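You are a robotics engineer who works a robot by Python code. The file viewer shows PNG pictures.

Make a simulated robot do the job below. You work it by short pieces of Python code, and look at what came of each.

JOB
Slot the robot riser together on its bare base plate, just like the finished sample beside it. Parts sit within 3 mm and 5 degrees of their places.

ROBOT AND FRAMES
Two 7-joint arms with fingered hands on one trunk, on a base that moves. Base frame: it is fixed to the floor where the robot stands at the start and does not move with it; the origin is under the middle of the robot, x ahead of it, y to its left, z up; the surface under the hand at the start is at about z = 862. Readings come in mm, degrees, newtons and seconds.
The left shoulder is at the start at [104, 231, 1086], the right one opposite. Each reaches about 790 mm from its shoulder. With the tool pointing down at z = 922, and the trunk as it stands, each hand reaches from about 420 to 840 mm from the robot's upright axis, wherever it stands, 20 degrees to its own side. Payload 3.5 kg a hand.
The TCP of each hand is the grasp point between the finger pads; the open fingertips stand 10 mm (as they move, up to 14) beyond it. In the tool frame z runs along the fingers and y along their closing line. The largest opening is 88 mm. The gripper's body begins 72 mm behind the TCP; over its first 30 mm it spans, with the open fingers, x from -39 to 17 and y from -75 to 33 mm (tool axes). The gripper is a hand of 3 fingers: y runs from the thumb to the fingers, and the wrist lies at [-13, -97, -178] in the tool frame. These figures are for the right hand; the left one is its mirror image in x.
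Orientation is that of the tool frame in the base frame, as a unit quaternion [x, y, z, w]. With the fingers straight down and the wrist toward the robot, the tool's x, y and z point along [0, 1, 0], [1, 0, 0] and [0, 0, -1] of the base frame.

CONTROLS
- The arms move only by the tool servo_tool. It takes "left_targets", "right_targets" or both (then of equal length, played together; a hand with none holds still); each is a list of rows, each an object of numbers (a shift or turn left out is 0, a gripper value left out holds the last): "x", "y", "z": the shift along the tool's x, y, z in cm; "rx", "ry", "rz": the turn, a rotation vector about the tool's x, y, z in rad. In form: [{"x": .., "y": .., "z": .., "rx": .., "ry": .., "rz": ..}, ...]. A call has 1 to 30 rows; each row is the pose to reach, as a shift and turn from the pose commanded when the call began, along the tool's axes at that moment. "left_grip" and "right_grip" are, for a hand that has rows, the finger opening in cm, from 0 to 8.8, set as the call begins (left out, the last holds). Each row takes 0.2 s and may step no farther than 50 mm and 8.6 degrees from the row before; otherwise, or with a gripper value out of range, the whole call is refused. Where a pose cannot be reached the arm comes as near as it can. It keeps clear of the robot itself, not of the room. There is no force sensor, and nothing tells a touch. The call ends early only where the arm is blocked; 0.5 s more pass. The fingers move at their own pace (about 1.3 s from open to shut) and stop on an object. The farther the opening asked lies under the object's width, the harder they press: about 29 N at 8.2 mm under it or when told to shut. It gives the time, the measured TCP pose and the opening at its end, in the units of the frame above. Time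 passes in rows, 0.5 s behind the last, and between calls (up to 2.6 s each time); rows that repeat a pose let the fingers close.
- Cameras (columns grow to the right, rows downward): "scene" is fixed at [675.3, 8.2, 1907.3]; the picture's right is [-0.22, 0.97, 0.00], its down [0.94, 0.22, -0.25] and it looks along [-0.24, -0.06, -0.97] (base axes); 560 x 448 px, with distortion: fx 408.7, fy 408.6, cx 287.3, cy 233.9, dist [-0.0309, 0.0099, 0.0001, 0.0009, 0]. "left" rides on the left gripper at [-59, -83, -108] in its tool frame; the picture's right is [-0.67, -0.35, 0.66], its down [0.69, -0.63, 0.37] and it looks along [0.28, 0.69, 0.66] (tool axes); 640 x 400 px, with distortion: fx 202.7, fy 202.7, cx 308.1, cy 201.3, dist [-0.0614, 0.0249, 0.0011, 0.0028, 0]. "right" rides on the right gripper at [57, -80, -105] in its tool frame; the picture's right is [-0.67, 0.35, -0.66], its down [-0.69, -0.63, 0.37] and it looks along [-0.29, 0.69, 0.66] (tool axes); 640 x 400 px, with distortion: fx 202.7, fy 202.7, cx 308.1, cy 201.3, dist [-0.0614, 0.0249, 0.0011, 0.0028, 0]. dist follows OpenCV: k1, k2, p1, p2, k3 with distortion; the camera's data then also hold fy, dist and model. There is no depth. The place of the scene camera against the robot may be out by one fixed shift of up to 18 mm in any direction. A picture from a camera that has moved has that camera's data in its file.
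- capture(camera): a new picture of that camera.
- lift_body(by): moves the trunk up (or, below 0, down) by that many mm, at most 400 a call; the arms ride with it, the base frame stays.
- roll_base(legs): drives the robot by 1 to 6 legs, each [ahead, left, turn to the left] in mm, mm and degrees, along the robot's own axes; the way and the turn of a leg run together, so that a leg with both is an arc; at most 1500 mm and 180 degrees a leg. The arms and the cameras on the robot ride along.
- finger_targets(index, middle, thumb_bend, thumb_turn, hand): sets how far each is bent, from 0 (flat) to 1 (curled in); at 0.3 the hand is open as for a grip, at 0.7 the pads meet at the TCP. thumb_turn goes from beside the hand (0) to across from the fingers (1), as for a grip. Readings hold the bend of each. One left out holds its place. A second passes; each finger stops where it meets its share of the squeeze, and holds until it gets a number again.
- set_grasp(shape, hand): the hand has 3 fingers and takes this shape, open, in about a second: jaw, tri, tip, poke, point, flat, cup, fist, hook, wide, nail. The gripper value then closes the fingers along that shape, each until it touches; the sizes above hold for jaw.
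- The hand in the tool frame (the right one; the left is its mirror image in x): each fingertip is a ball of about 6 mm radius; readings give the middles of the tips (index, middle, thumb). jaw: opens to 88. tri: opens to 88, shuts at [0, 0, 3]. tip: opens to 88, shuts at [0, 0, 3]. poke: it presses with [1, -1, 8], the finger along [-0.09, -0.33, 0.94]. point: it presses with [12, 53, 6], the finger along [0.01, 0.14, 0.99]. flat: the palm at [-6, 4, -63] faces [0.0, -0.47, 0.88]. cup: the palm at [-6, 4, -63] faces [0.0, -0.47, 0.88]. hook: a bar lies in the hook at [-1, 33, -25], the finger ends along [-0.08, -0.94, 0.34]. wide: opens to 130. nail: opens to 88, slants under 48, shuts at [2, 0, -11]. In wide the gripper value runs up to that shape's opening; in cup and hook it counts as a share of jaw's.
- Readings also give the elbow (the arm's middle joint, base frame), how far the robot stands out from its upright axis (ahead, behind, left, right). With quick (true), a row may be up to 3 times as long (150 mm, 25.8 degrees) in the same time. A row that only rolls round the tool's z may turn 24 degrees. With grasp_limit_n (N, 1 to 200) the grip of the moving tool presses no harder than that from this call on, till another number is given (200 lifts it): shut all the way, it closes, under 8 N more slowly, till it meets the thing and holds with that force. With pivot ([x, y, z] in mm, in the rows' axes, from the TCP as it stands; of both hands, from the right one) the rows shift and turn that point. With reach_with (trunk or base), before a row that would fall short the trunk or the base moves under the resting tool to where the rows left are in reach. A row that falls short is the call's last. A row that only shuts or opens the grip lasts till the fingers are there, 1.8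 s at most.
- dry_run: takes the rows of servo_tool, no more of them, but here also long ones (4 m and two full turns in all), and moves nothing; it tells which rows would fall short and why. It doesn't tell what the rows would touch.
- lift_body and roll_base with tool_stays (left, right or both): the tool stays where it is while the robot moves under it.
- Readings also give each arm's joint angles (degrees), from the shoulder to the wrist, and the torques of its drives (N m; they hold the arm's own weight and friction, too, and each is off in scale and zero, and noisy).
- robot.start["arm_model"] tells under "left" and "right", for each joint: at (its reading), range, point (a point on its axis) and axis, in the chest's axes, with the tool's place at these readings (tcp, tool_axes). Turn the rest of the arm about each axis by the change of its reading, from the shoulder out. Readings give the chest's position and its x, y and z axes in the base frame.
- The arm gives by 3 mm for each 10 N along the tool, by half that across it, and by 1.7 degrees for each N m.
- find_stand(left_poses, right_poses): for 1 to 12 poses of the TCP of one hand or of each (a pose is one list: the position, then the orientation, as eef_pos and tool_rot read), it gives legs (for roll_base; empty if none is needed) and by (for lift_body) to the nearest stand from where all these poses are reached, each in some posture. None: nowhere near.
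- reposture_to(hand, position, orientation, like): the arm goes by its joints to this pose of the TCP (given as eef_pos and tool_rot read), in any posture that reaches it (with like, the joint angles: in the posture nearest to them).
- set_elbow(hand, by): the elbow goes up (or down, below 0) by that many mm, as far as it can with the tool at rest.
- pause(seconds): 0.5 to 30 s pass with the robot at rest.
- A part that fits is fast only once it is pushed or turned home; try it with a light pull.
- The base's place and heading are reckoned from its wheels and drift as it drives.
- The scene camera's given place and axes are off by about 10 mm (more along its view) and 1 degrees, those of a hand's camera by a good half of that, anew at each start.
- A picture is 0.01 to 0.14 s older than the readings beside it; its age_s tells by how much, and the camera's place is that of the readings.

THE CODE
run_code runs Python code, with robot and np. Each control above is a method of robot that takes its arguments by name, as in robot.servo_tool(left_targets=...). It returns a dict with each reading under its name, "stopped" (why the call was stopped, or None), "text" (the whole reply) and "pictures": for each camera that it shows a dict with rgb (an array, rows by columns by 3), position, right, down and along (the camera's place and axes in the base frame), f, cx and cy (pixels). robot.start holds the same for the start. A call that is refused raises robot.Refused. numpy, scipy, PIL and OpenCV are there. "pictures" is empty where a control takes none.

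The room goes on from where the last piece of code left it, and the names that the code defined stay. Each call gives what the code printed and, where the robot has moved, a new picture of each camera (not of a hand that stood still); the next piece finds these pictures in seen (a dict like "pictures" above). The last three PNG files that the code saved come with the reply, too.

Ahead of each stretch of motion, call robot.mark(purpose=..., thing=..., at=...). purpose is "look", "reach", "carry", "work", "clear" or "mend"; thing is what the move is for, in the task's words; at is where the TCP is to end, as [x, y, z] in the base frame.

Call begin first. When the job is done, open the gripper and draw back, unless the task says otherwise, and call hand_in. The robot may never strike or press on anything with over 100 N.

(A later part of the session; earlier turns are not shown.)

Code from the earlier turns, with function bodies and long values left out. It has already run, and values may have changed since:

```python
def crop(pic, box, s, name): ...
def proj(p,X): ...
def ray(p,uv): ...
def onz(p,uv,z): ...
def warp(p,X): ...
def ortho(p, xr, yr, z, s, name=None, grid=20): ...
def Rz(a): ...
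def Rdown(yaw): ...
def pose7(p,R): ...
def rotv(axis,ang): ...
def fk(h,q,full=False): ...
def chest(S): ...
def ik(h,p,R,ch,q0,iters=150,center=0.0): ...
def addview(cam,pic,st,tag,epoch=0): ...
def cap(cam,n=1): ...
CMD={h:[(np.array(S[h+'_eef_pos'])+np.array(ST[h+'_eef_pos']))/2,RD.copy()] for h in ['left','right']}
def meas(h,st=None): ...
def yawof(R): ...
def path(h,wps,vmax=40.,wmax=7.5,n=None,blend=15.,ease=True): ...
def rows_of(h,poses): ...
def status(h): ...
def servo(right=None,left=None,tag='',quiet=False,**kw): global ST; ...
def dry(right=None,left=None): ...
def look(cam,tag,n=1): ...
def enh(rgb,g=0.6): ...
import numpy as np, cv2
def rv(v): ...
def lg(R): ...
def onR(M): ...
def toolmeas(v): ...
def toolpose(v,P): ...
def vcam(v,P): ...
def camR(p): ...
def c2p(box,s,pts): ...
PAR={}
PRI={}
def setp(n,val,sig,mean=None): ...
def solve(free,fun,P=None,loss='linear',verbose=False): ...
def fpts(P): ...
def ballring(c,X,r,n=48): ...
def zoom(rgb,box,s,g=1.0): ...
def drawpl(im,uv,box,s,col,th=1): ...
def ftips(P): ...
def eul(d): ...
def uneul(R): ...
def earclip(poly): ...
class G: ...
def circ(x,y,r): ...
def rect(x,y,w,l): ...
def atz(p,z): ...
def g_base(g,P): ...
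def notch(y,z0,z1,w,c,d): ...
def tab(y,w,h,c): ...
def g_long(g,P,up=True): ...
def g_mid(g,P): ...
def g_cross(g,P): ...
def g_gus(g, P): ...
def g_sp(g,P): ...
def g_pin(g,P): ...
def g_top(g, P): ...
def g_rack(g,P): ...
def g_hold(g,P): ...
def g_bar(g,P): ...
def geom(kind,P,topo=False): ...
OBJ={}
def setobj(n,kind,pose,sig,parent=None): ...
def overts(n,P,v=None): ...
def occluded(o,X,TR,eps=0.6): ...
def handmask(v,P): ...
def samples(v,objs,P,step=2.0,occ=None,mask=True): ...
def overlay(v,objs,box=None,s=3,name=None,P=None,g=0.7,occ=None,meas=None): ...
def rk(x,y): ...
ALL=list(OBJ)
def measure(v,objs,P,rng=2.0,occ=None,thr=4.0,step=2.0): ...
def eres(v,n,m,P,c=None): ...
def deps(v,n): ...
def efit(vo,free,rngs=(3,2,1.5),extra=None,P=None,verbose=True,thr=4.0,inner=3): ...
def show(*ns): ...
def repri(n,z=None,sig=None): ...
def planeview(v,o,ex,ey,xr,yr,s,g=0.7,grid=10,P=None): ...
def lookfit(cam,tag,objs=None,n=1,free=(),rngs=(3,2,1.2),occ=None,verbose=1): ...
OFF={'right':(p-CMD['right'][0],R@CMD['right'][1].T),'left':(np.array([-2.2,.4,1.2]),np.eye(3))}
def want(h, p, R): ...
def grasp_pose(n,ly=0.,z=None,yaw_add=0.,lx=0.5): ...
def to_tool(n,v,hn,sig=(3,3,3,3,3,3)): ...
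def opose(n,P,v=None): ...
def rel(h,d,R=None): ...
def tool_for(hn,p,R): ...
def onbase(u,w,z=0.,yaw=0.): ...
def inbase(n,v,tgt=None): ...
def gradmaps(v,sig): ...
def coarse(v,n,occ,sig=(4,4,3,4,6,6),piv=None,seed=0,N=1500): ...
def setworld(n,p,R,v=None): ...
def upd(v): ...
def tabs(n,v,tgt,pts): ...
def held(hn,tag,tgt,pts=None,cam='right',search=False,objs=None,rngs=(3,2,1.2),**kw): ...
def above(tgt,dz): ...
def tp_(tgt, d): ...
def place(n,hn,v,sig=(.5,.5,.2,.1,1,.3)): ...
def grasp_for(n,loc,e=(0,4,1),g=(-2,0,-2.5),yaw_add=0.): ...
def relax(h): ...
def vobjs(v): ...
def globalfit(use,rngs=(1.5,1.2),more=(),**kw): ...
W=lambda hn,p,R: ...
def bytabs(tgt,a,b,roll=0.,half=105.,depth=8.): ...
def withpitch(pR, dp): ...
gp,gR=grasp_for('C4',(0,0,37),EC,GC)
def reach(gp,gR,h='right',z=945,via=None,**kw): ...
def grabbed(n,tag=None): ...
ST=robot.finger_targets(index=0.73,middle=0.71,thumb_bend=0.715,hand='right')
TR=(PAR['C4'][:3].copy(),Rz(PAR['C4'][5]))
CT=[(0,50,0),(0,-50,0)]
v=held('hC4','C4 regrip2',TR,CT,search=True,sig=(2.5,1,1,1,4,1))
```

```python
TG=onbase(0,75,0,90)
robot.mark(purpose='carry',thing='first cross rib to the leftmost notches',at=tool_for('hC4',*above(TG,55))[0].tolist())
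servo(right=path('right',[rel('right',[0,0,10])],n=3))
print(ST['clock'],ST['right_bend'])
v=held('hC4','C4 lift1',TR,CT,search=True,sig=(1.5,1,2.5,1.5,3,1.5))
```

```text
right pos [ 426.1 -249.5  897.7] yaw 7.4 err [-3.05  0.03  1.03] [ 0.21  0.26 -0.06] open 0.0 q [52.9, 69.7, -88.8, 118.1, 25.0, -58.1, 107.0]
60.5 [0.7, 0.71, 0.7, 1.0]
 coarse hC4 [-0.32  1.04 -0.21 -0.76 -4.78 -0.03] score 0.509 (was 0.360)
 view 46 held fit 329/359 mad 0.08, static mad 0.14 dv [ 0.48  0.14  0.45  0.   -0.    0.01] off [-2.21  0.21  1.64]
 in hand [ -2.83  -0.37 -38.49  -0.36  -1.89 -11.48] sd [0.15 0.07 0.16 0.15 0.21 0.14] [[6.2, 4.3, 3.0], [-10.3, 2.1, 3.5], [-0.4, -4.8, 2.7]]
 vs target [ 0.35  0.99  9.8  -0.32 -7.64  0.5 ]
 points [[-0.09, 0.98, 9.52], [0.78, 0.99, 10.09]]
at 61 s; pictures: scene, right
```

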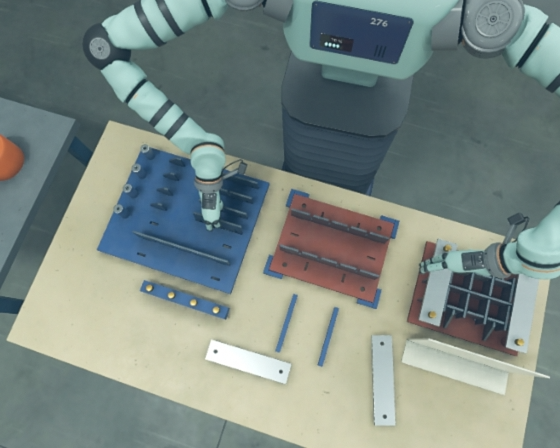

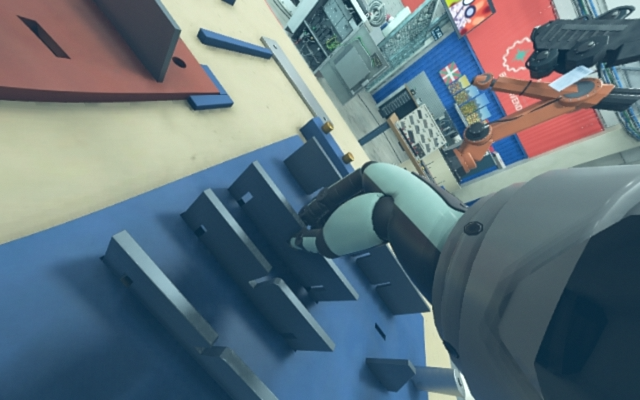

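```python
OFF['right']=(np.array([-1.2,1.0,2.3]),rv([0,0,0]))
c=CMD['right']; end=W('hC4',*above(TG,60))
ps=path('right',[rel('right',[0,0,45]),(c[0]+[0,25,80],c[1]),(end[0]+[0,-15,14],end[1]),end],vmax=36,blend=14); print(len(ps)); dry(right=ps)
servo(right=ps)
v=held('hC4','C4 hover',TG,CT,search=True,sig=(2,1.5,1.5,2,4,4))
overlay(v,ALL+['hC4'],(50,50,420,400),3,'a.png');
```

```text
16
every row is in reach
right fingertips at the last pose, as now bent (base frame): [[411.0, 138.0, 955.0], [427.0, 137.0, 955.0], [419.0, 129.0, 955.0]]
right pos [419.7 132.9 958.2] yaw 96.8 err [ 0.49 -0.89  2.03] [-0.13  0.05 -0.08] open 0.0 q [84.5, 14.9, -92.0, 71.3, 122.4, -45.3, -24.7]
 coarse hC4 [-1.02  1.38 -0.92 -2.32 -9.61 11.05] score 0.429 (was 0.090)
 view 47 held fit 385/445 mad 0.08, static mad 0.14 dv [-0.3   1.72  0.69 -0.14 -0.03 -0.1 ] off [-1.37  1.5   3.2 ]
 in hand [  2.32  -1.39 -38.84  -3.22 -11.01  -0.31] sd [0.13 0.1  0.24 0.16 0.08 0.12] [[4.5, 1.1, 2.6], [-9.0, 3.8, 3.6], [-1.2, -3.9, 2.0]]
 vs target [ 5.55  0.21 60.37 -2.51 -8.97 11.09]
 points [[-4.06, -0.77, 58.18], [15.16, 1.19, 62.57]]
at 64 s; pictures: scene, right, a.png
```

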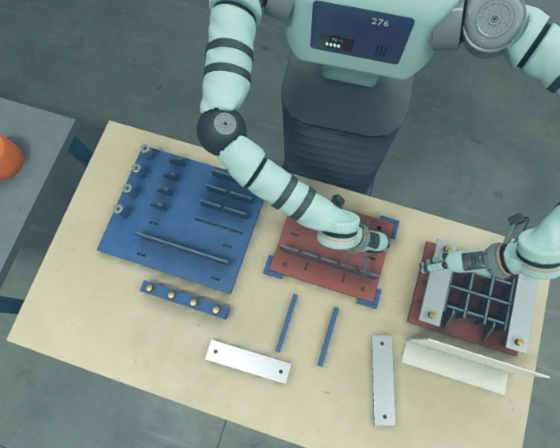

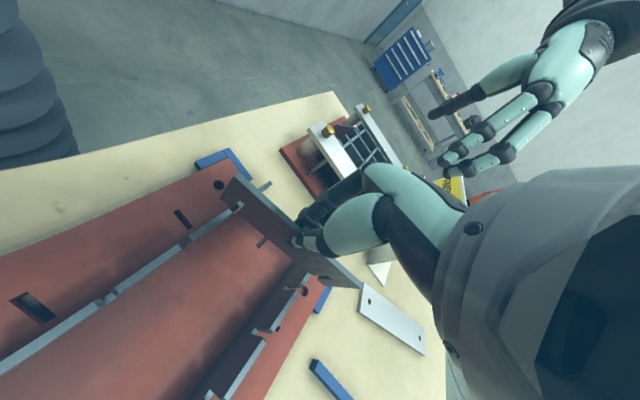

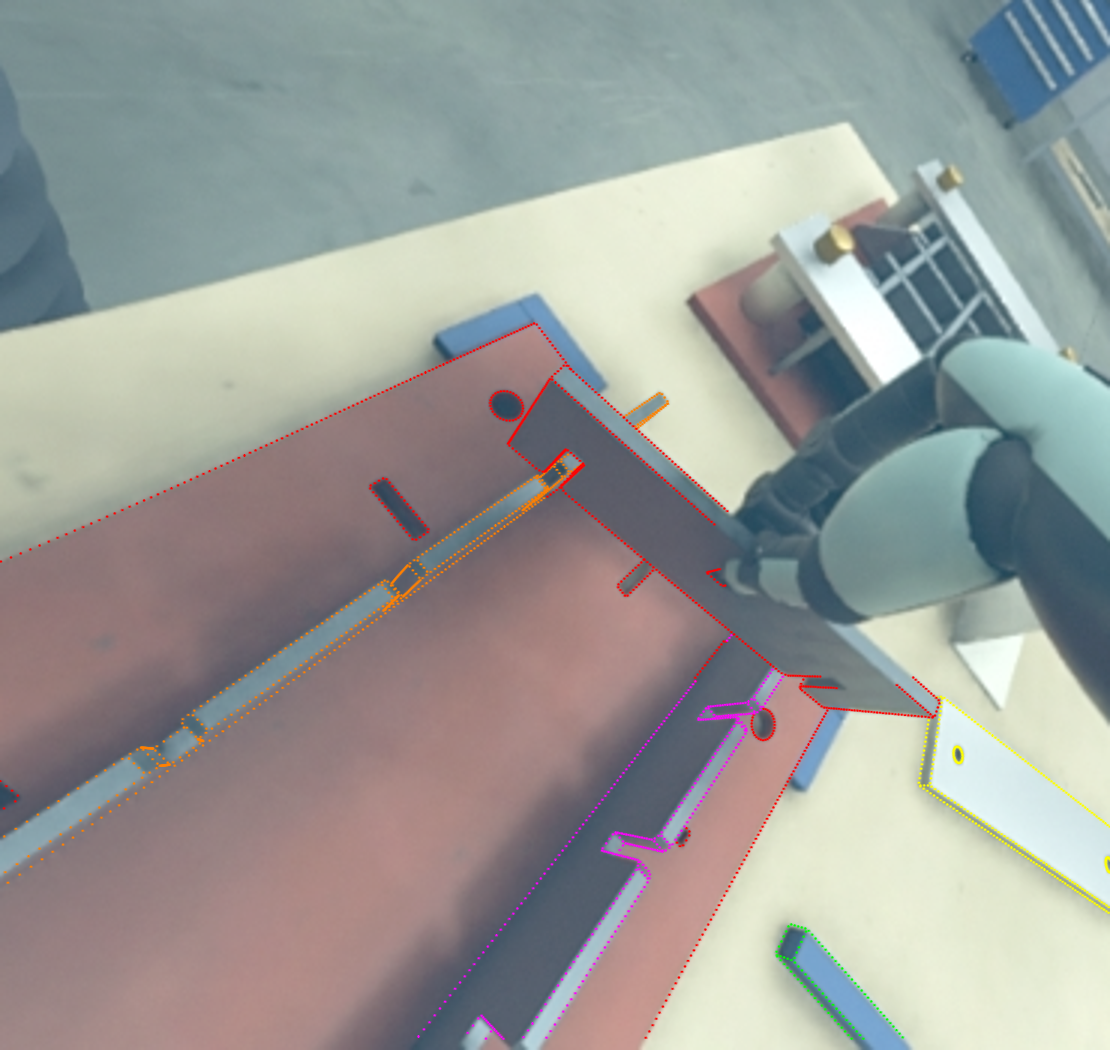

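```python
servo(right=path('right',[W('hC4',*above(TG,54.5))],n=6))
print(ST['clock'],ST['right_bend'])
v=held('hC4','C4 hover2',TG,CT,search=True,sig=(1.5,1.5,1.5,2,3,4))
overlay(v,ALL+['hC4'],(150,80,420,350),4,'a.png');
vl=look('left','C4 hover'); crop(enh(vl['pic']['rgb'],.7),(280,90,470,260),6,'b.png')
```

```text
right pos [418.3 134.  951.8] yaw 85.8 err [-2.67 -0.34  1.83] [ 0.05 -0.17 -0.03] open 0.0 q [90.8, 10.3, -99.3, 68.0, 121.6, -46.3, -6.3]
66.4 [0.71, 0.71, 0.7, 1.0]
 coarse hC4 [-0.07  0.63 -0.19 -0.88 -0.89 -2.31] score 0.509 (was 0.362)
 view 48 held fit 406/446 mad 0.09, static mad 0.13 dv [ 1.32  1.86  0.33 -0.1  -0.06  0.04] off [-1.49  1.22  2.18]
 in hand [  2.65  -1.18 -38.92  -3.46 -11.86  -2.64] sd [0.1  0.09 0.17 0.15 0.07 0.11] [[5.3, 3.0, 3.4], [-9.1, 2.3, 1.7], [0.4, -3.9, 2.9]]
 vs target [ 0.11  0.14 53.34 -0.88 -0.88 -1.97]
 points [[1.83, 0.11, 52.57], [-1.6, 0.18, 54.1]]
at 66 s; pictures: scene, right, a.png, b.png
```

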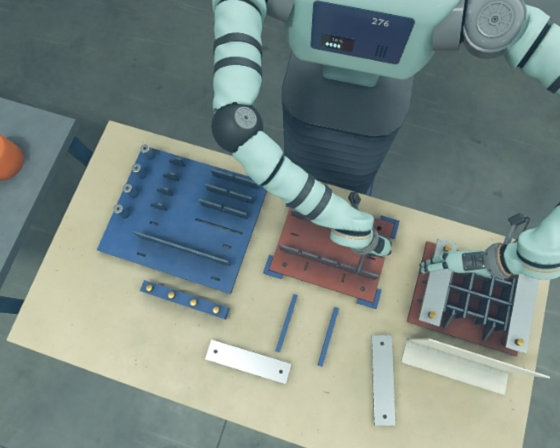

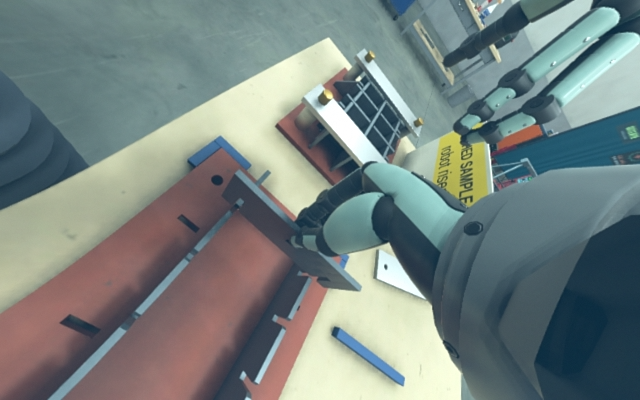

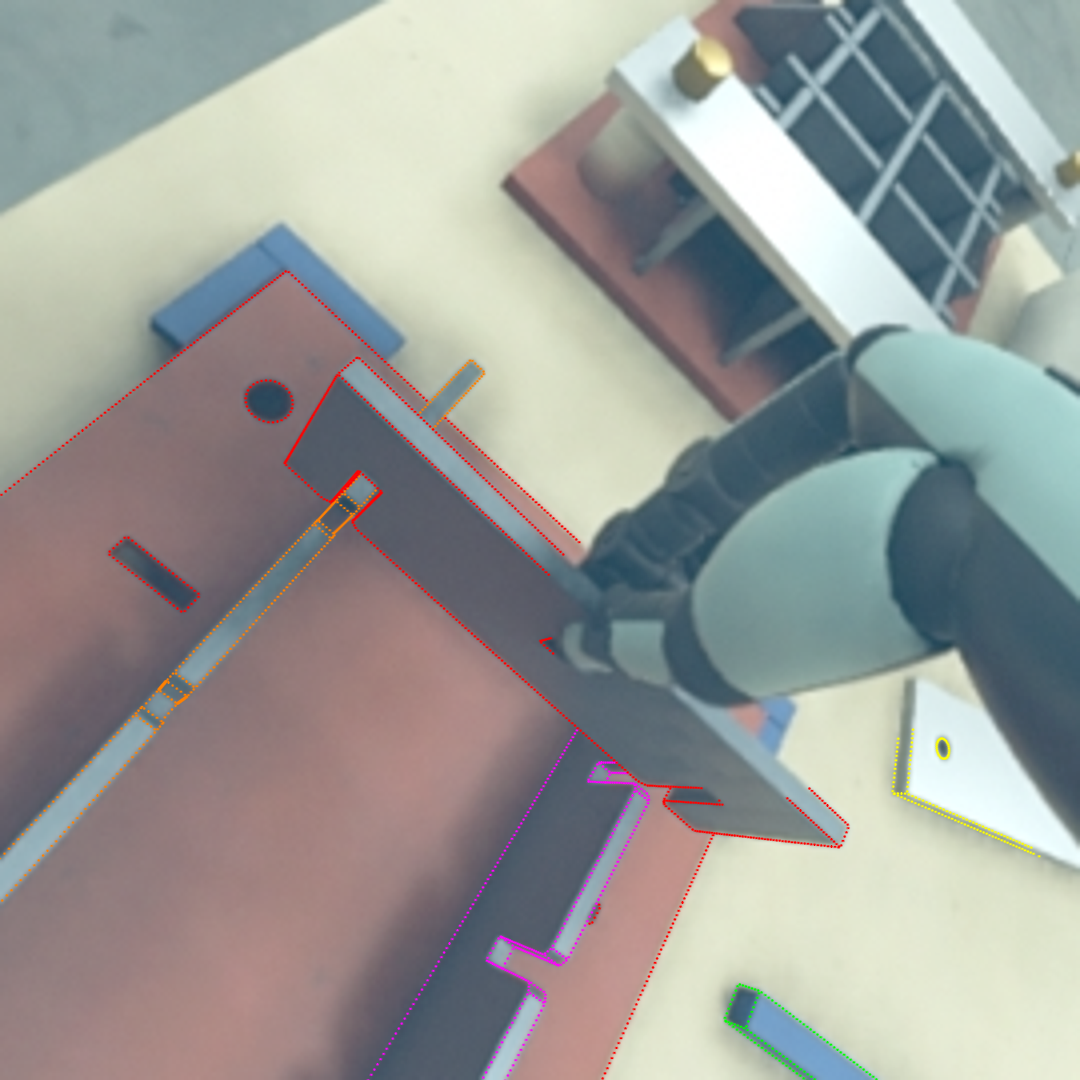

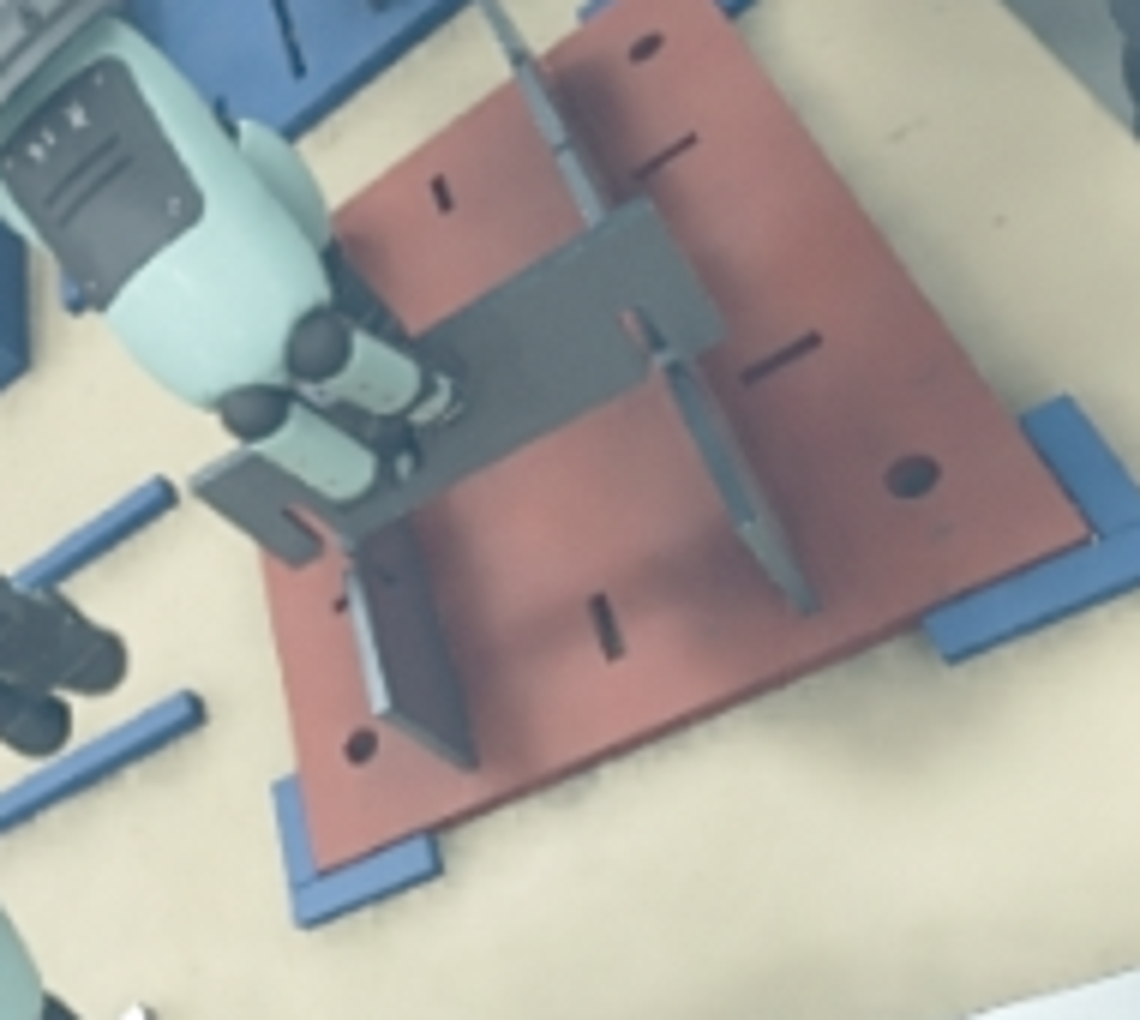

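```python
servo(right=[W('hC4',*above(TG,z)) for z in (52.5,49,43,35,29.5)])
print(ST['clock'],ST['right_bend'])
v=held('hC4','C4 half',TG,CT,search=True,sig=(1,1,1.5,2,2,3))
```

```text
right pos [420.3 135.8 926.9] yaw 87.9 err [-1.28  1.    0.86] [-0.11  0.12 -0.12] open 0.0 q [88.0, 7.1, -99.4, 61.9, 124.9, -48.5, -11.9]
67.8 [0.71, 0.71, 0.7, 1.0]
 coarse hC4 [ 0.62 -0.26 -0.7  -0.99 -1.29 -0.84] score 0.480 (was 0.435)
 view 50 held fit 385/422 mad 0.07, static mad 0.13 dv [ 0.15  1.07  0.29 -0.1  -0.05 -0.02] off [-1.89  2.13  1.82]
 in hand [  3.7   -1.67 -38.58  -3.6  -13.22  -3.14] sd [0.11 0.09 0.18 0.16 0.08 0.12] [[5.3, 3.0, 3.4], [-9.1, 2.3, 1.7], [0.1, -4.3, 2.3]]
 vs target [ 1.87  0.25 29.25  0.08 -1.13 -0.7 ]
 points [[2.48, 0.24, 29.31], [1.26, 0.25, 29.18]]
at 68 s; pictures: scene, right
```

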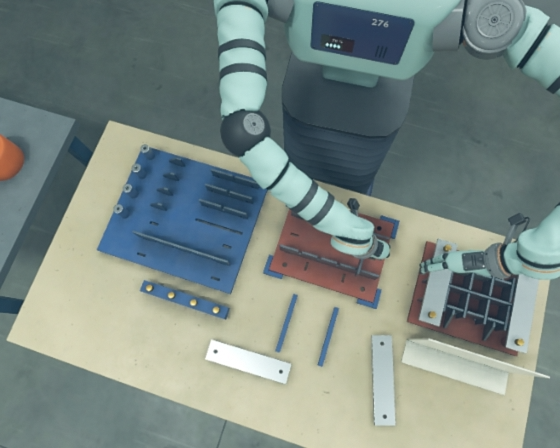

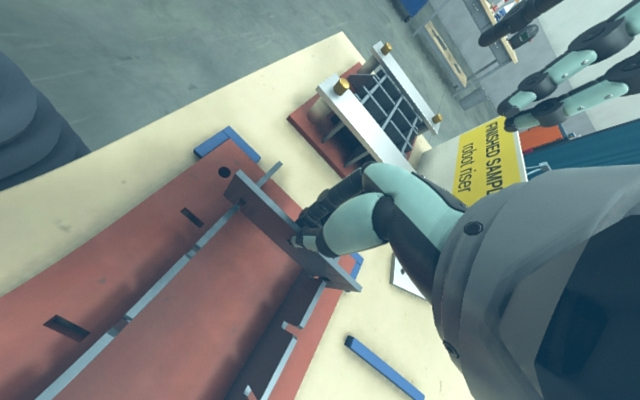

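```python
servo(right=[W('hC4',*above(TG,z)) for z in (27.5,25,21,15)])
v=held('hC4','C4 in',TG,CT,search=True,sig=(1,1,2,2,2,2))
e=inbase('hC4',v,TG)
if e[2]<18:
    robot.mark(purpose='work',thing='first cross rib, pressed home',at=tool_for('hC4',*TG)[0].tolist())
    servo(right=[W('hC4',*above(TG,z)) for z in (11,5,0,-2.5)])
    v=held('hC4','C4 home',TG,CT,search=True,sig=(1,1,2,2,2,2))
overlay(v,ALL+['hC4'],(150,80,420,350),4,'a.png');
```

```text
right pos [420.5 135.5 916.1] yaw 88.8 err [-1.13  1.81  4.4 ] [0.02 0.1  0.02] open 0.0 q [86.2, 5.3, -99.4, 58.8, 124.8, -49.8, -13.8]
 coarse hC4 [ 0.94  0.7  -2.52 -0.84 -0.17 -0.59] score 0.487 (was 0.476)
 view 51 held fit 320/362 mad 0.06, static mad 0.12 dv [ 0.27  1.06 -0.75 -0.02 -0.08 -0.04] off [-1.5   2.49  2.37]
 in hand [  3.95  -1.3  -38.48  -3.15 -13.74  -2.9 ] sd [0.11 0.1  0.19 0.18 0.08 0.14] [[5.3, 3.0, 3.4], [-9.1, 2.3, 1.7], [0.1, -4.3, 2.3]]
 vs target [ 0.79 -0.02 15.59  0.45 -0.77  0.26]
 points [[0.57, -0.02, 15.98], [1.02, -0.02, 15.2]]
right pos [419.3 133.9 897.8] yaw 88.5 err [-2.01  0.46  4.25] [-0.   -0.2   0.15] open 0.0 q [84.6, 3.3, -100.1, 55.9, 123.3, -49.5, -14.3]
 coarse hC4 [ 0.93  0.05 -2.02 -0.45  0.05 -0.34] score 0.506 (was 0.502)
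 view 52 held fit 301/350 mad 0.07, static mad 0.13 dv [ 0.35  1.87  0.2  -0.11 -0.21 -0.  ] off [-1.79  2.5   4.4 ]
 in hand [  3.9   -1.51 -38.08  -2.92 -13.91  -2.79] sd [0.13 0.11 0.21 0.19 0.1  0.15] [[5.3, 3.0, 3.4], [-9.1, 2.3, 1.7], [-0.8, -4.1, 1.9]]
 vs target [-0.01 -0.28 -0.07 -0.25 -0.1   0.23]
 points [[-0.21, -0.28, -0.29], [0.18, -0.28, 0.14]]
at 70 s; pictures: scene, right, a.png
```

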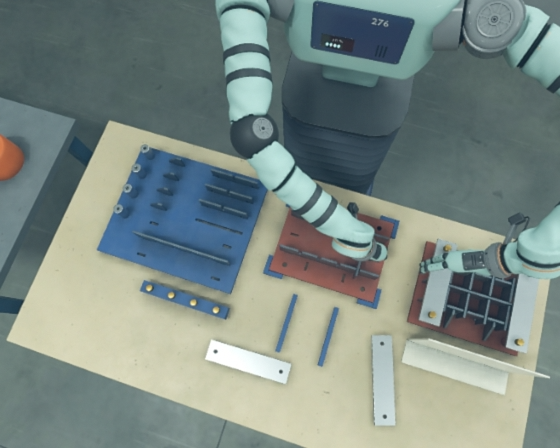

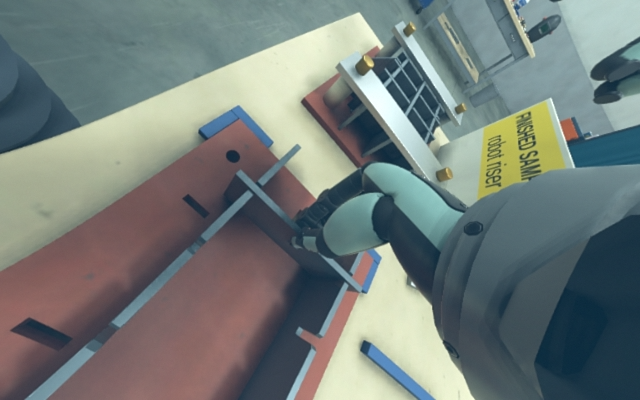

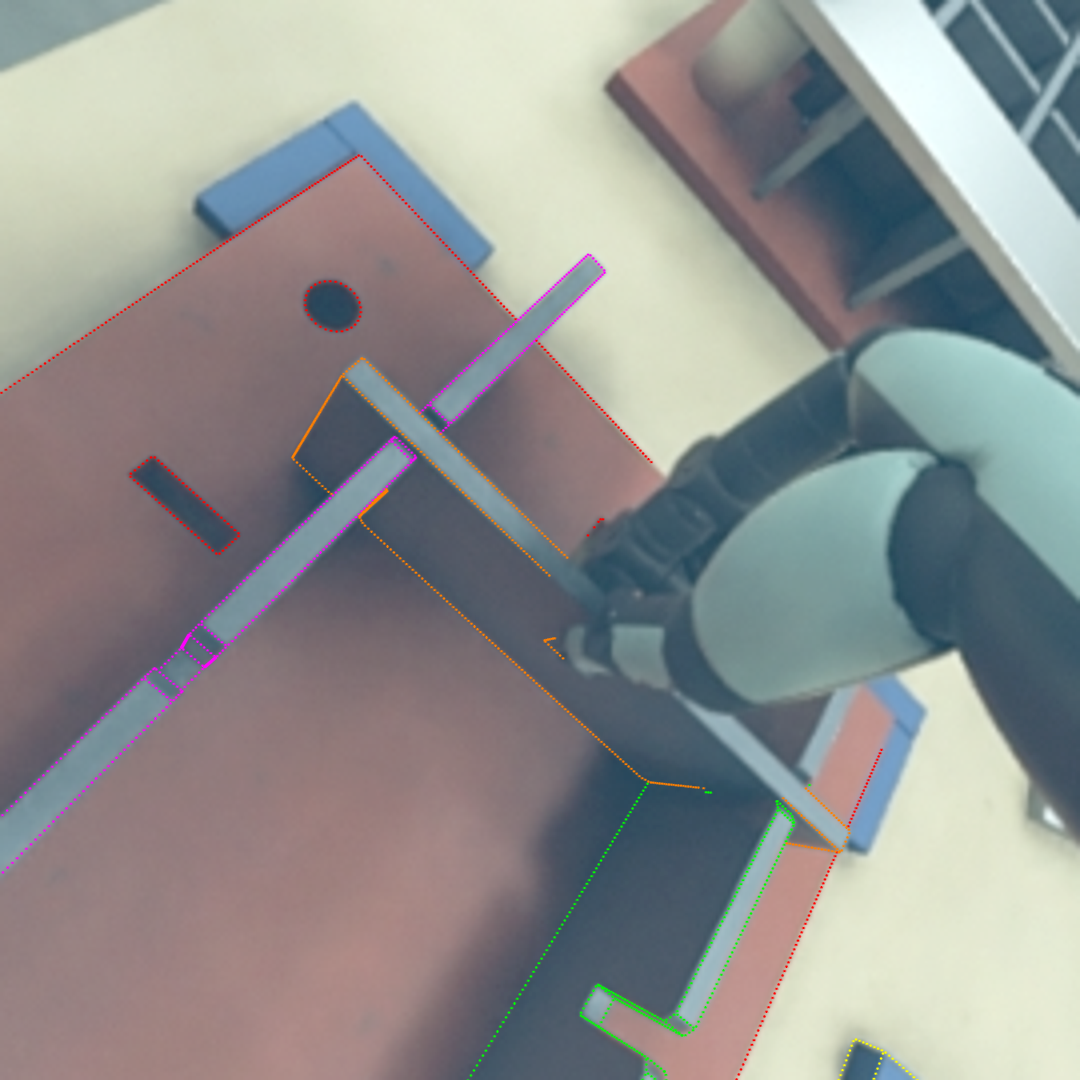

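```python
def release(n,hn,v,tgt,thing,h='right',grip=2.2,up=35,check=True,shift=(0,0,0)):
    pn=place(n,hn,v); s=np.array(shift,float)
    robot.mark(purpose='clear',thing=thing,at=(CMD[h][0]+s+[0,0,up]).tolist())
    servo(**{h:[rel(h,[0,0,1]),rel(h,s*.5+[0,0,2]),rel(h,s+[0,0,12]),rel(h,s+[0,0,up])],h+'_grip':grip},quiet=True)
    print(ST['clock'],ST[h+'_fingertips'])
    if check:
        v=lookfit(h,'released '+n,free=[pn]); print(' placed',pn,inbase(pn,v,tgt))
    return v
v=release('C4','hC4',v,TG,'first cross rib')
overlay(v,ALL,(100,80,420,350),4,'a.png');
```

```text
71.2 [[5.3, 17.5, 3.4], [-10.3, 16.3, 2.7], [-1.3, -21.2, 2.3]]
view 53 right released C4 mad 0.14 
 tool [418.69 136.01 929.69] yaw 88.52 dv [ 0.18  1.17 -0.14 -0.18 -0.11 -0.01] | tool-cmd [-2.62  2.57  1.13] [-0.19 -0.45  0.27]
 placed C4p [ 1.17  0.26 -0.08 -0.21 -1.09 -0.29]
at 71 s; pictures: scene, right, a.png
```

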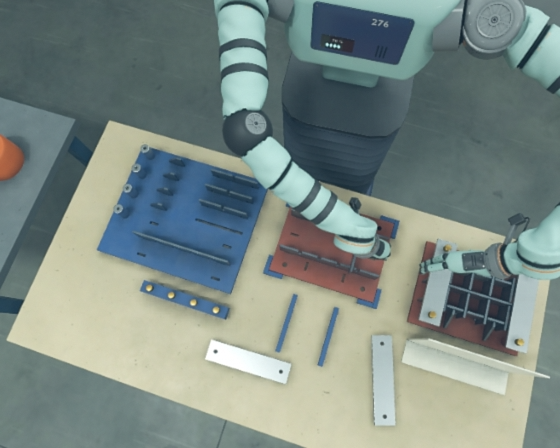

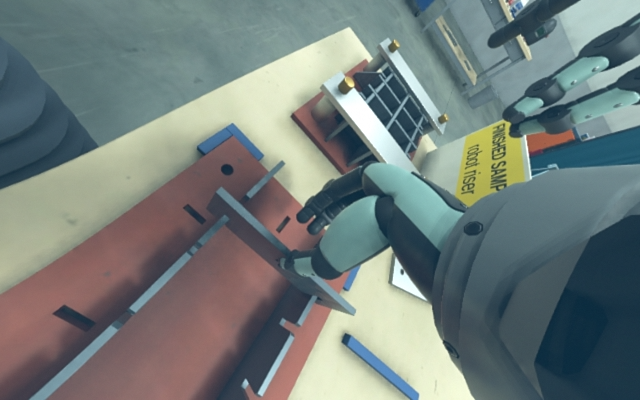

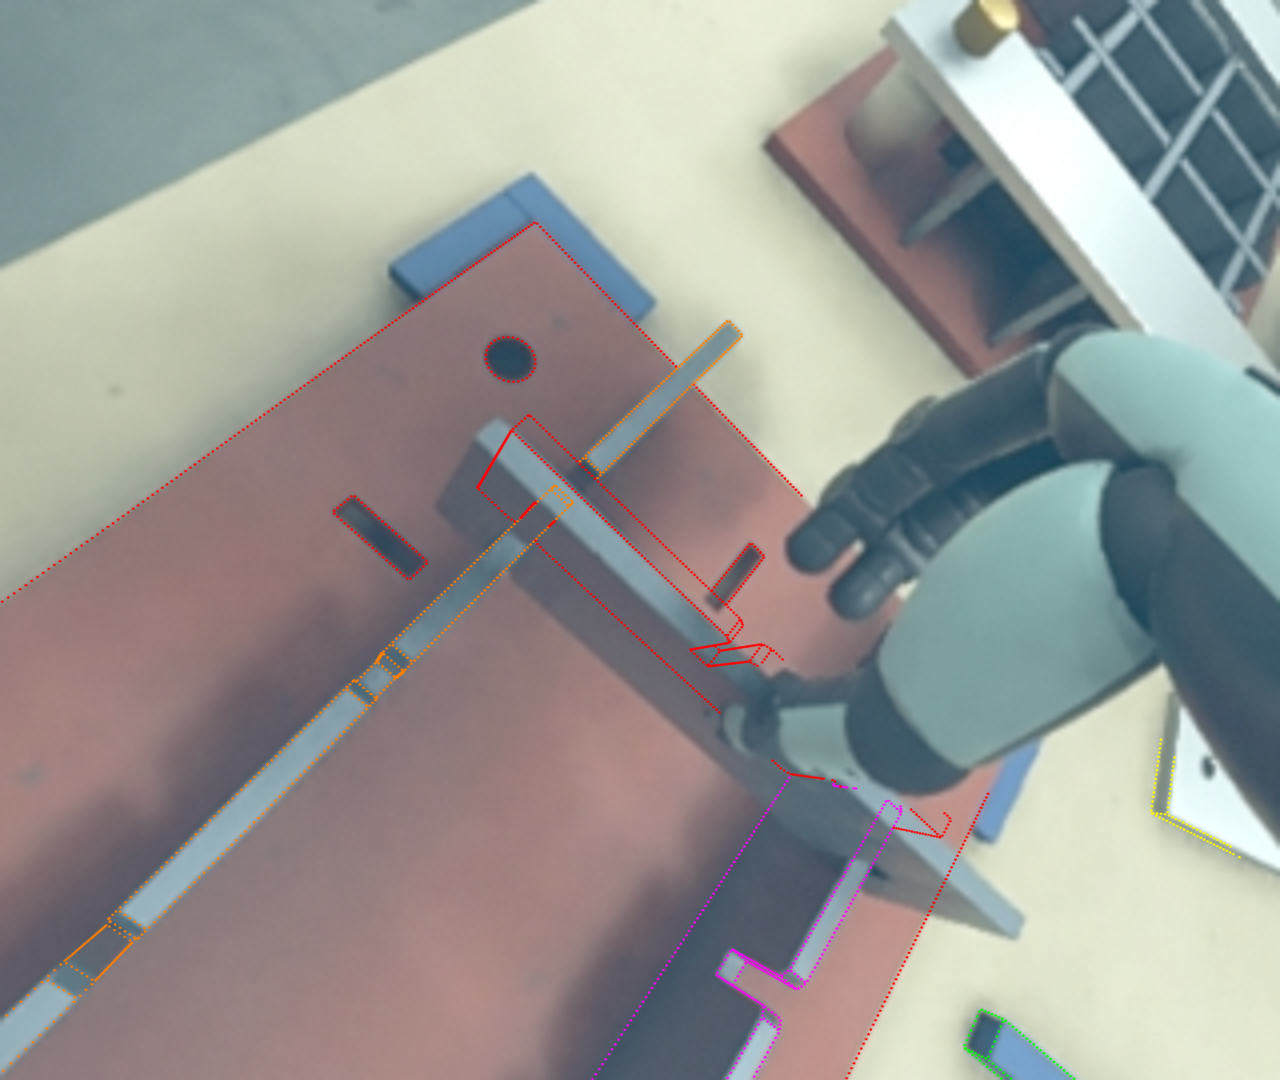

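```python
ALL.remove('C4p')
PAR['hC4'][:]=[-13,-2,-38,-3,-14,-3]
v=held('hC4','C4 on thumb',TG,CT,search=True,sig=(3,2,3,3,6,4))
overlay(v,ALL+['hC4'],(150,130,400,350),5,'a.png');
vl=look('left','C4 on thumb',4); crop(enh(vl['pic']['rgb'],.7),(290,90,430,220),9,'b.png')
```

```text
coarse hC4 [-2.64  0.67 -0.64  1.45 -0.21 -0.04] score 0.542 (was 0.130)
 view 54 held fit 472/524 mad 0.07, static mad 0.13 dv [ 0.38  1.38 -0.36 -0.18 -0.08 -0.01] off [-2.4   2.99  0.81]
 in hand [-15.65  -0.31 -38.64  -1.35 -14.15  -2.54] sd [0.09 0.1  0.19 0.15 0.06 0.09] [[5.3, 17.5, 3.4], [-10.3, 16.3, 2.7], [-1.3, -21.2, 2.3]]
 vs target [-18.73   0.57  35.49   1.41  -0.33   0.22]
 points [[-18.92, 0.56, 36.71], [-18.54, 0.59, 34.26]]
at 71 s; pictures: a.png, b.png
```

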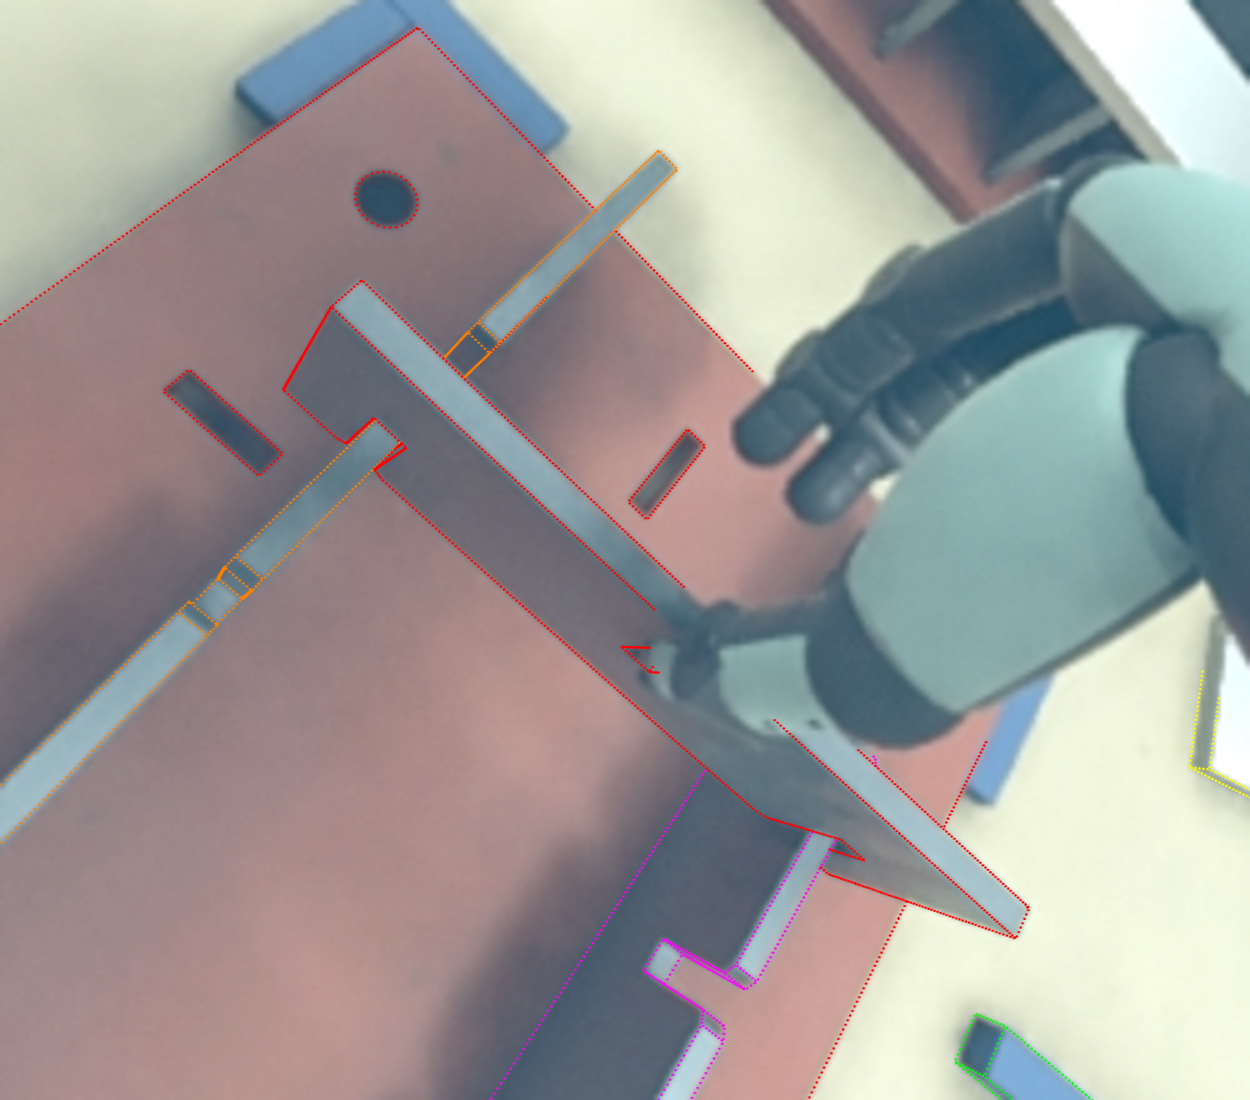

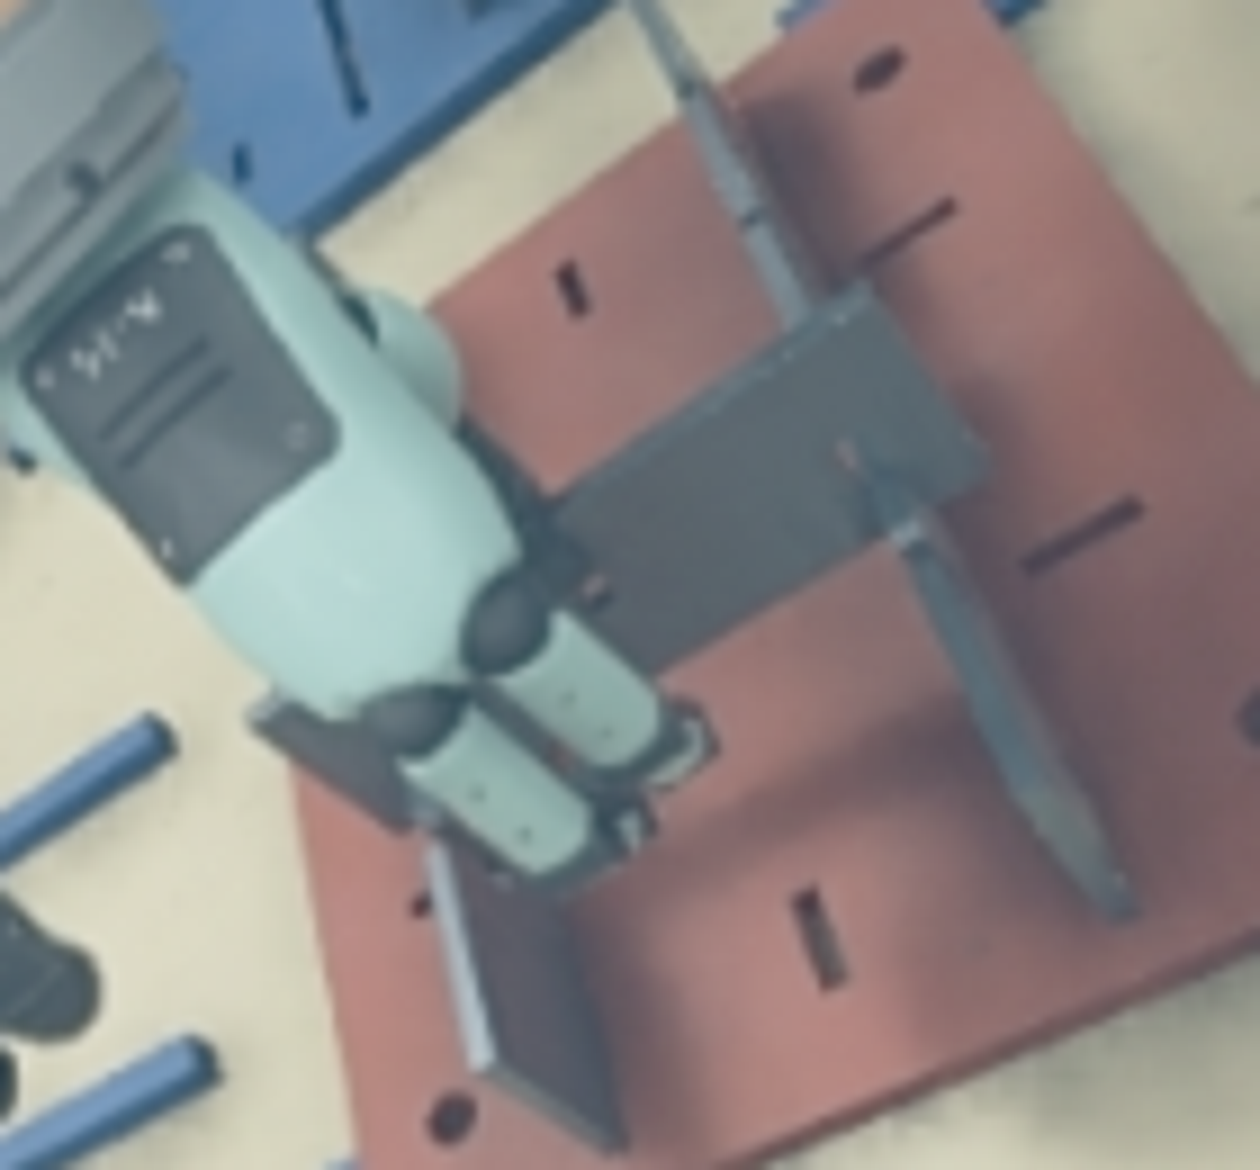

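```python
robot.mark(purpose='mend',thing='first cross rib, stuck on the thumb',at=tool_for('hC4',*TG)[0].tolist())
OFF['right']=(np.array([-2.0,2.6,1.8]),OFF['right'][1])
servo(right=path('right',[W('hC4',*tp_(TG,[-3,0.3,33,0.7,0,0])),W('hC4',*tp_(TG,[0,0,29,0,0,0]))],n=5,blend=2))
v=held('hC4','C4 reseat',TG,CT,search=True,sig=(1.5,1,2,2,3,2))
```

```text
right pos [420.5 152.7 922.2] yaw 87.8 err [-1.78 -0.    1.25] [ 0.18 -0.13  0.07] open 21.7 q [88.5, 1.7, -100.2, 55.8, 124.5, -50.3, -11.1]
 coarse hC4 [ 5.66 -0.99 -1.49  1.51 -0.22 -4.11] score 0.470 (was 0.121)
 view 56 held fit 442/488 mad 0.08, static mad 0.13 dv [ 0.84  1.28  0.01 -0.04  0.11 -0.03] off [-1.21  1.66  1.31]
 in hand [ -9.31   0.42 -39.19  -0.02 -14.2   -6.87] sd [0.1  0.1  0.19 0.17 0.07 0.11] [[5.3, 17.5, 3.4], [-10.3, 16.3, 2.7], [0.0, -18.0, 3.1]]
 vs target [ 5.22  0.49 26.42  0.64 -0.14 -4.8 ]
 points [[9.41, 0.31, 26.97], [1.03, 0.67, 25.86]]
at 73 s; pictures: scene, right
```

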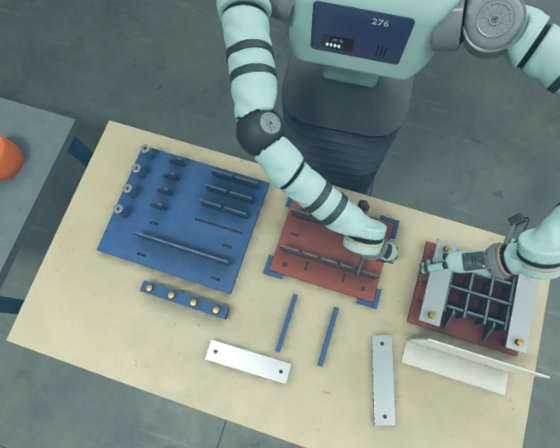

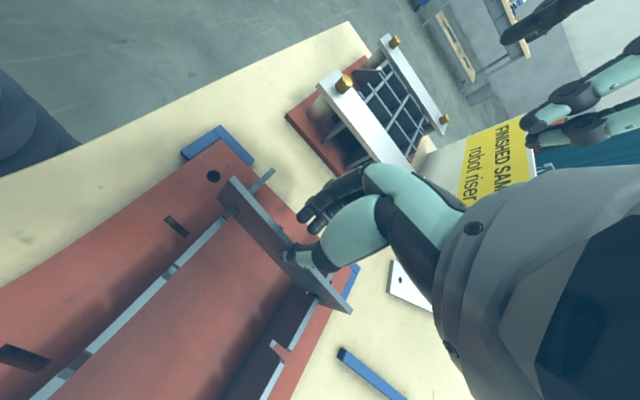

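```python
servo(right=path('right',[W('hC4',*tp_(TG,[0,0,28,0,0,0]))],n=4))
v=held('hC4','C4 reseat2',TG,CT,search=True,sig=(1.5,1,2,2,3,3))
```

```text
right pos [418.8 147.5 923.2] yaw 92.3 err [-1.61 -0.24  0.72] [ 0.02  0.35 -0.21] open 23.2 q [87.7, 2.6, -98.8, 56.7, 124.7, -52.5, -15.5]
 coarse hC4 [ 1.54 -0.86 -0.37  0.4  -2.69 -1.8 ] score 0.457 (was 0.229)
 view 57 held fit 452/494 mad 0.08, static mad 0.15 dv [ 0.46  1.1  -0.12 -0.01  0.    0.06] off [-1.37  1.31  0.85]
 in hand [ -6.79   0.53 -38.18   1.67 -16.9   -7.88] sd [0.11 0.11 0.2  0.17 0.07 0.12] [[5.3, 17.5, 3.4], [-10.3, 16.3, 2.7], [0.2, -16.9, 1.8]]
 vs target [ 2.26  0.77 27.92  1.73 -2.62 -1.46]
 points [[3.53, 0.73, 29.43], [0.98, 0.81, 26.41]]
at 74 s; pictures: scene, right
```

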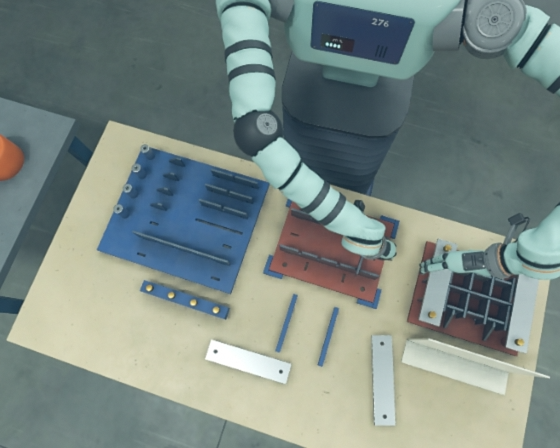

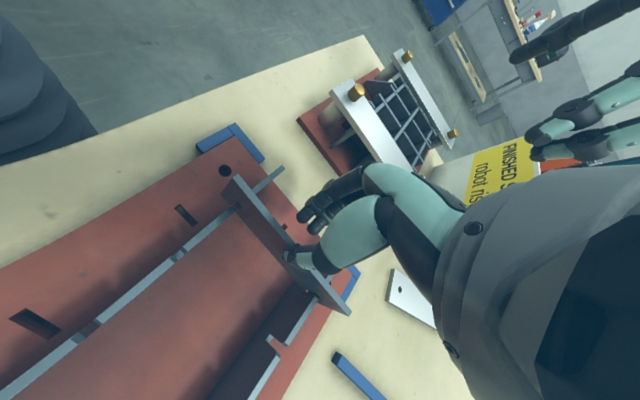

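```python
def repose(hn,e,piv):  # change the assumed in-hand angles, keeping the part's point piv where it is
    d=PAR[hn]; q=d[:3]+eul(d[3:])@piv; e=np.array([d[3+k] if e[k] is None else e[k] for k in range(3)],float); PAR[hn]=np.r_[q-eul(e)@piv,e]
repose('hC4',(0.8,-14.8,None),np.array([0,0,30.]))
servo(right=[W('hC4',*above(TG,z)) for z in (27,25,22,18,14)])
v=held('hC4','C4 in2',TG,CT,search=True,sig=(1,1,2,2,2,2))
e=inbase('hC4',v,TG)
if e[2]<18:
    servo(right=[W('hC4',*above(TG,z)) for z in (10,5,0,-2.5)])
    v=held('hC4','C4 home2',TG,CT,search=True,sig=(1,1,2,2,2,2))
```

```text
right pos [416.5 148.3 909.4] yaw 93.5 err [-3.28  1.35  0.97] [-0.16  0.3  -0.07] open 19.6 q [86.2, 1.1, -99.2, 54.8, 123.2, -52.3, -17.1]
 coarse hC4 [-0.31  0.08 -1.99  0.12  0.76  0.43] score 0.504 (was 0.396)
 view 58 held fit 406/441 mad 0.07, static mad 0.14 dv [ 1.44  0.32 -0.47 -0.06 -0.08 -0.02] off [-1.92  1.77  0.91]
 in hand [ -8.51   0.12 -40.02   0.53 -13.92  -7.65] sd [0.1  0.09 0.19 0.17 0.07 0.12] [[5.3, 17.5, 3.4], [-10.3, 16.3, 2.7], [0.4, -17.1, 3.6]]
 vs target [-0.6   0.23 12.77 -0.39  0.99  0.35]
 points [[-0.91, 0.22, 12.43], [-0.3, 0.23, 13.11]]
right pos [417.8 147.4 895.4] yaw 93.1 err [-2.56  0.52  1.92] [-0.04  0.19 -0.21] open 23.4 q [83.9, 0.4, -98.8, 52.8, 122.4, -51.3, -18.9]
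 coarse hC4 [ 0.63  0.55 -0.99 -0.64 -1.37  0.07] score 0.530 (was 0.499)
 view 59 held fit 392/403 mad 0.07, static mad 0.14 dv [ 1.43  1.47  0.47 -0.12 -0.05 -0.02] off [-1.74  1.98  2.35]
 in hand [ -7.57   0.16 -38.65   0.44 -16.04  -7.27] sd [0.12 0.11 0.21 0.19 0.08 0.13] [[5.3, 17.5, 3.4], [-10.3, 16.3, 2.7], [-0.1, -18.2, 2.3]]
 vs target [ 1.38  0.02  0.08 -0.07 -2.02  0.21]
 points [[1.2, 0.02, 0.01], [1.56, 0.02, 0.14]]
at 77 s; pictures: scene, right
```

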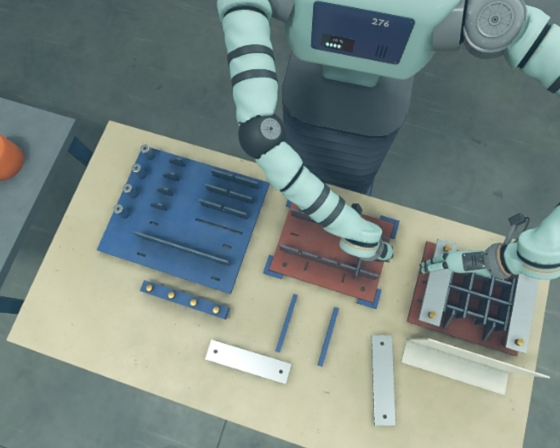

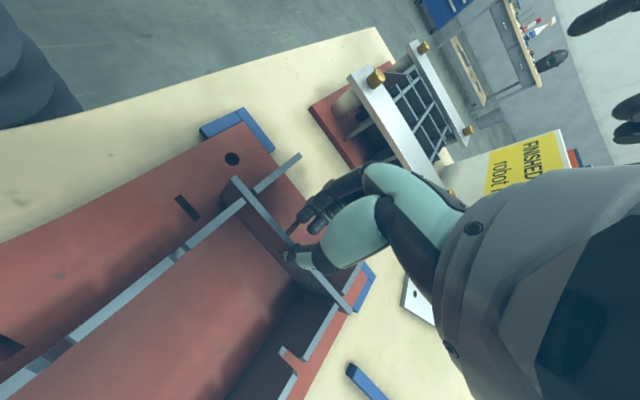

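```python
print(ST['right_joint torques'])
wdir=opose('base',PAR)[1][:,1]
robot.mark(purpose='mend',thing='thumb out of the cross rib notch',at=(CMD['right'][0]-10*wdir).tolist())
servo(right=[rel('right',-d*wdir+[0,0,-d*0.12]) for d in (2,4,6,8,10)])
print(ST['right_fingertips'],ST['right_bend'],ST['right_joint torques'])
PAR['C4p']=np.r_[TG[0],uneul(TG[1])]; setp('C4p',PAR['C4p'],[2,2,2,1,3,1]); ALL.append('C4p')
for n in ['L1p','L3p']: setp(n,PAR[n],[.5,.5,1,.5,1,.3])
v=lookfit('right','thumb pull',free=['C4p','L1p','L3p']); print(inbase('C4p',v,TG),inbase('L1p',v,onbase(50,0)),inbase('L3p',v,onbase(-50,0)))
overlay(v,ALL,(150,130,400,350),5,'a.png');
```

```text
[12.48, 2.4, 4.26, -0.35, 0.13, 0.13, 0.11]
right pos [417.6 140.  896.1] yaw 93.1 err [-1.96  3.08  3.82] [-0.27  0.3  -0.22] open 21.6 q [83.9, 2.1, -99.1, 55.2, 121.8, -50.6, -18.4]
[[5.3, 17.5, 3.4], [-10.3, 16.3, 2.7], [0.4, -12.0, 1.4]] [0.6, 0.6, 0.62, 1.0] [10.59, 4.56, 1.74, -0.69, -0.18, -1.31, 0.02]
view 60 right thumb pull mad 0.10 
 tool [417.8  141.99 895.24] yaw 93.17 dv [ 0.17  1.39 -0.01  0.07 -0.03  0.09] | tool-cmd [-1.76  5.08  2.96] [-0.18  0.23 -0.11]
[ 0.82  0.21 -0.07 -0.09 -1.9  -0.03] [-0.18  1.11  0.55 -0.11 -0.32 -0.14] [-0.37  0.51  1.65 -1.04  0.17  0.1 ]
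at 78 s; pictures: scene, right, a.png
```

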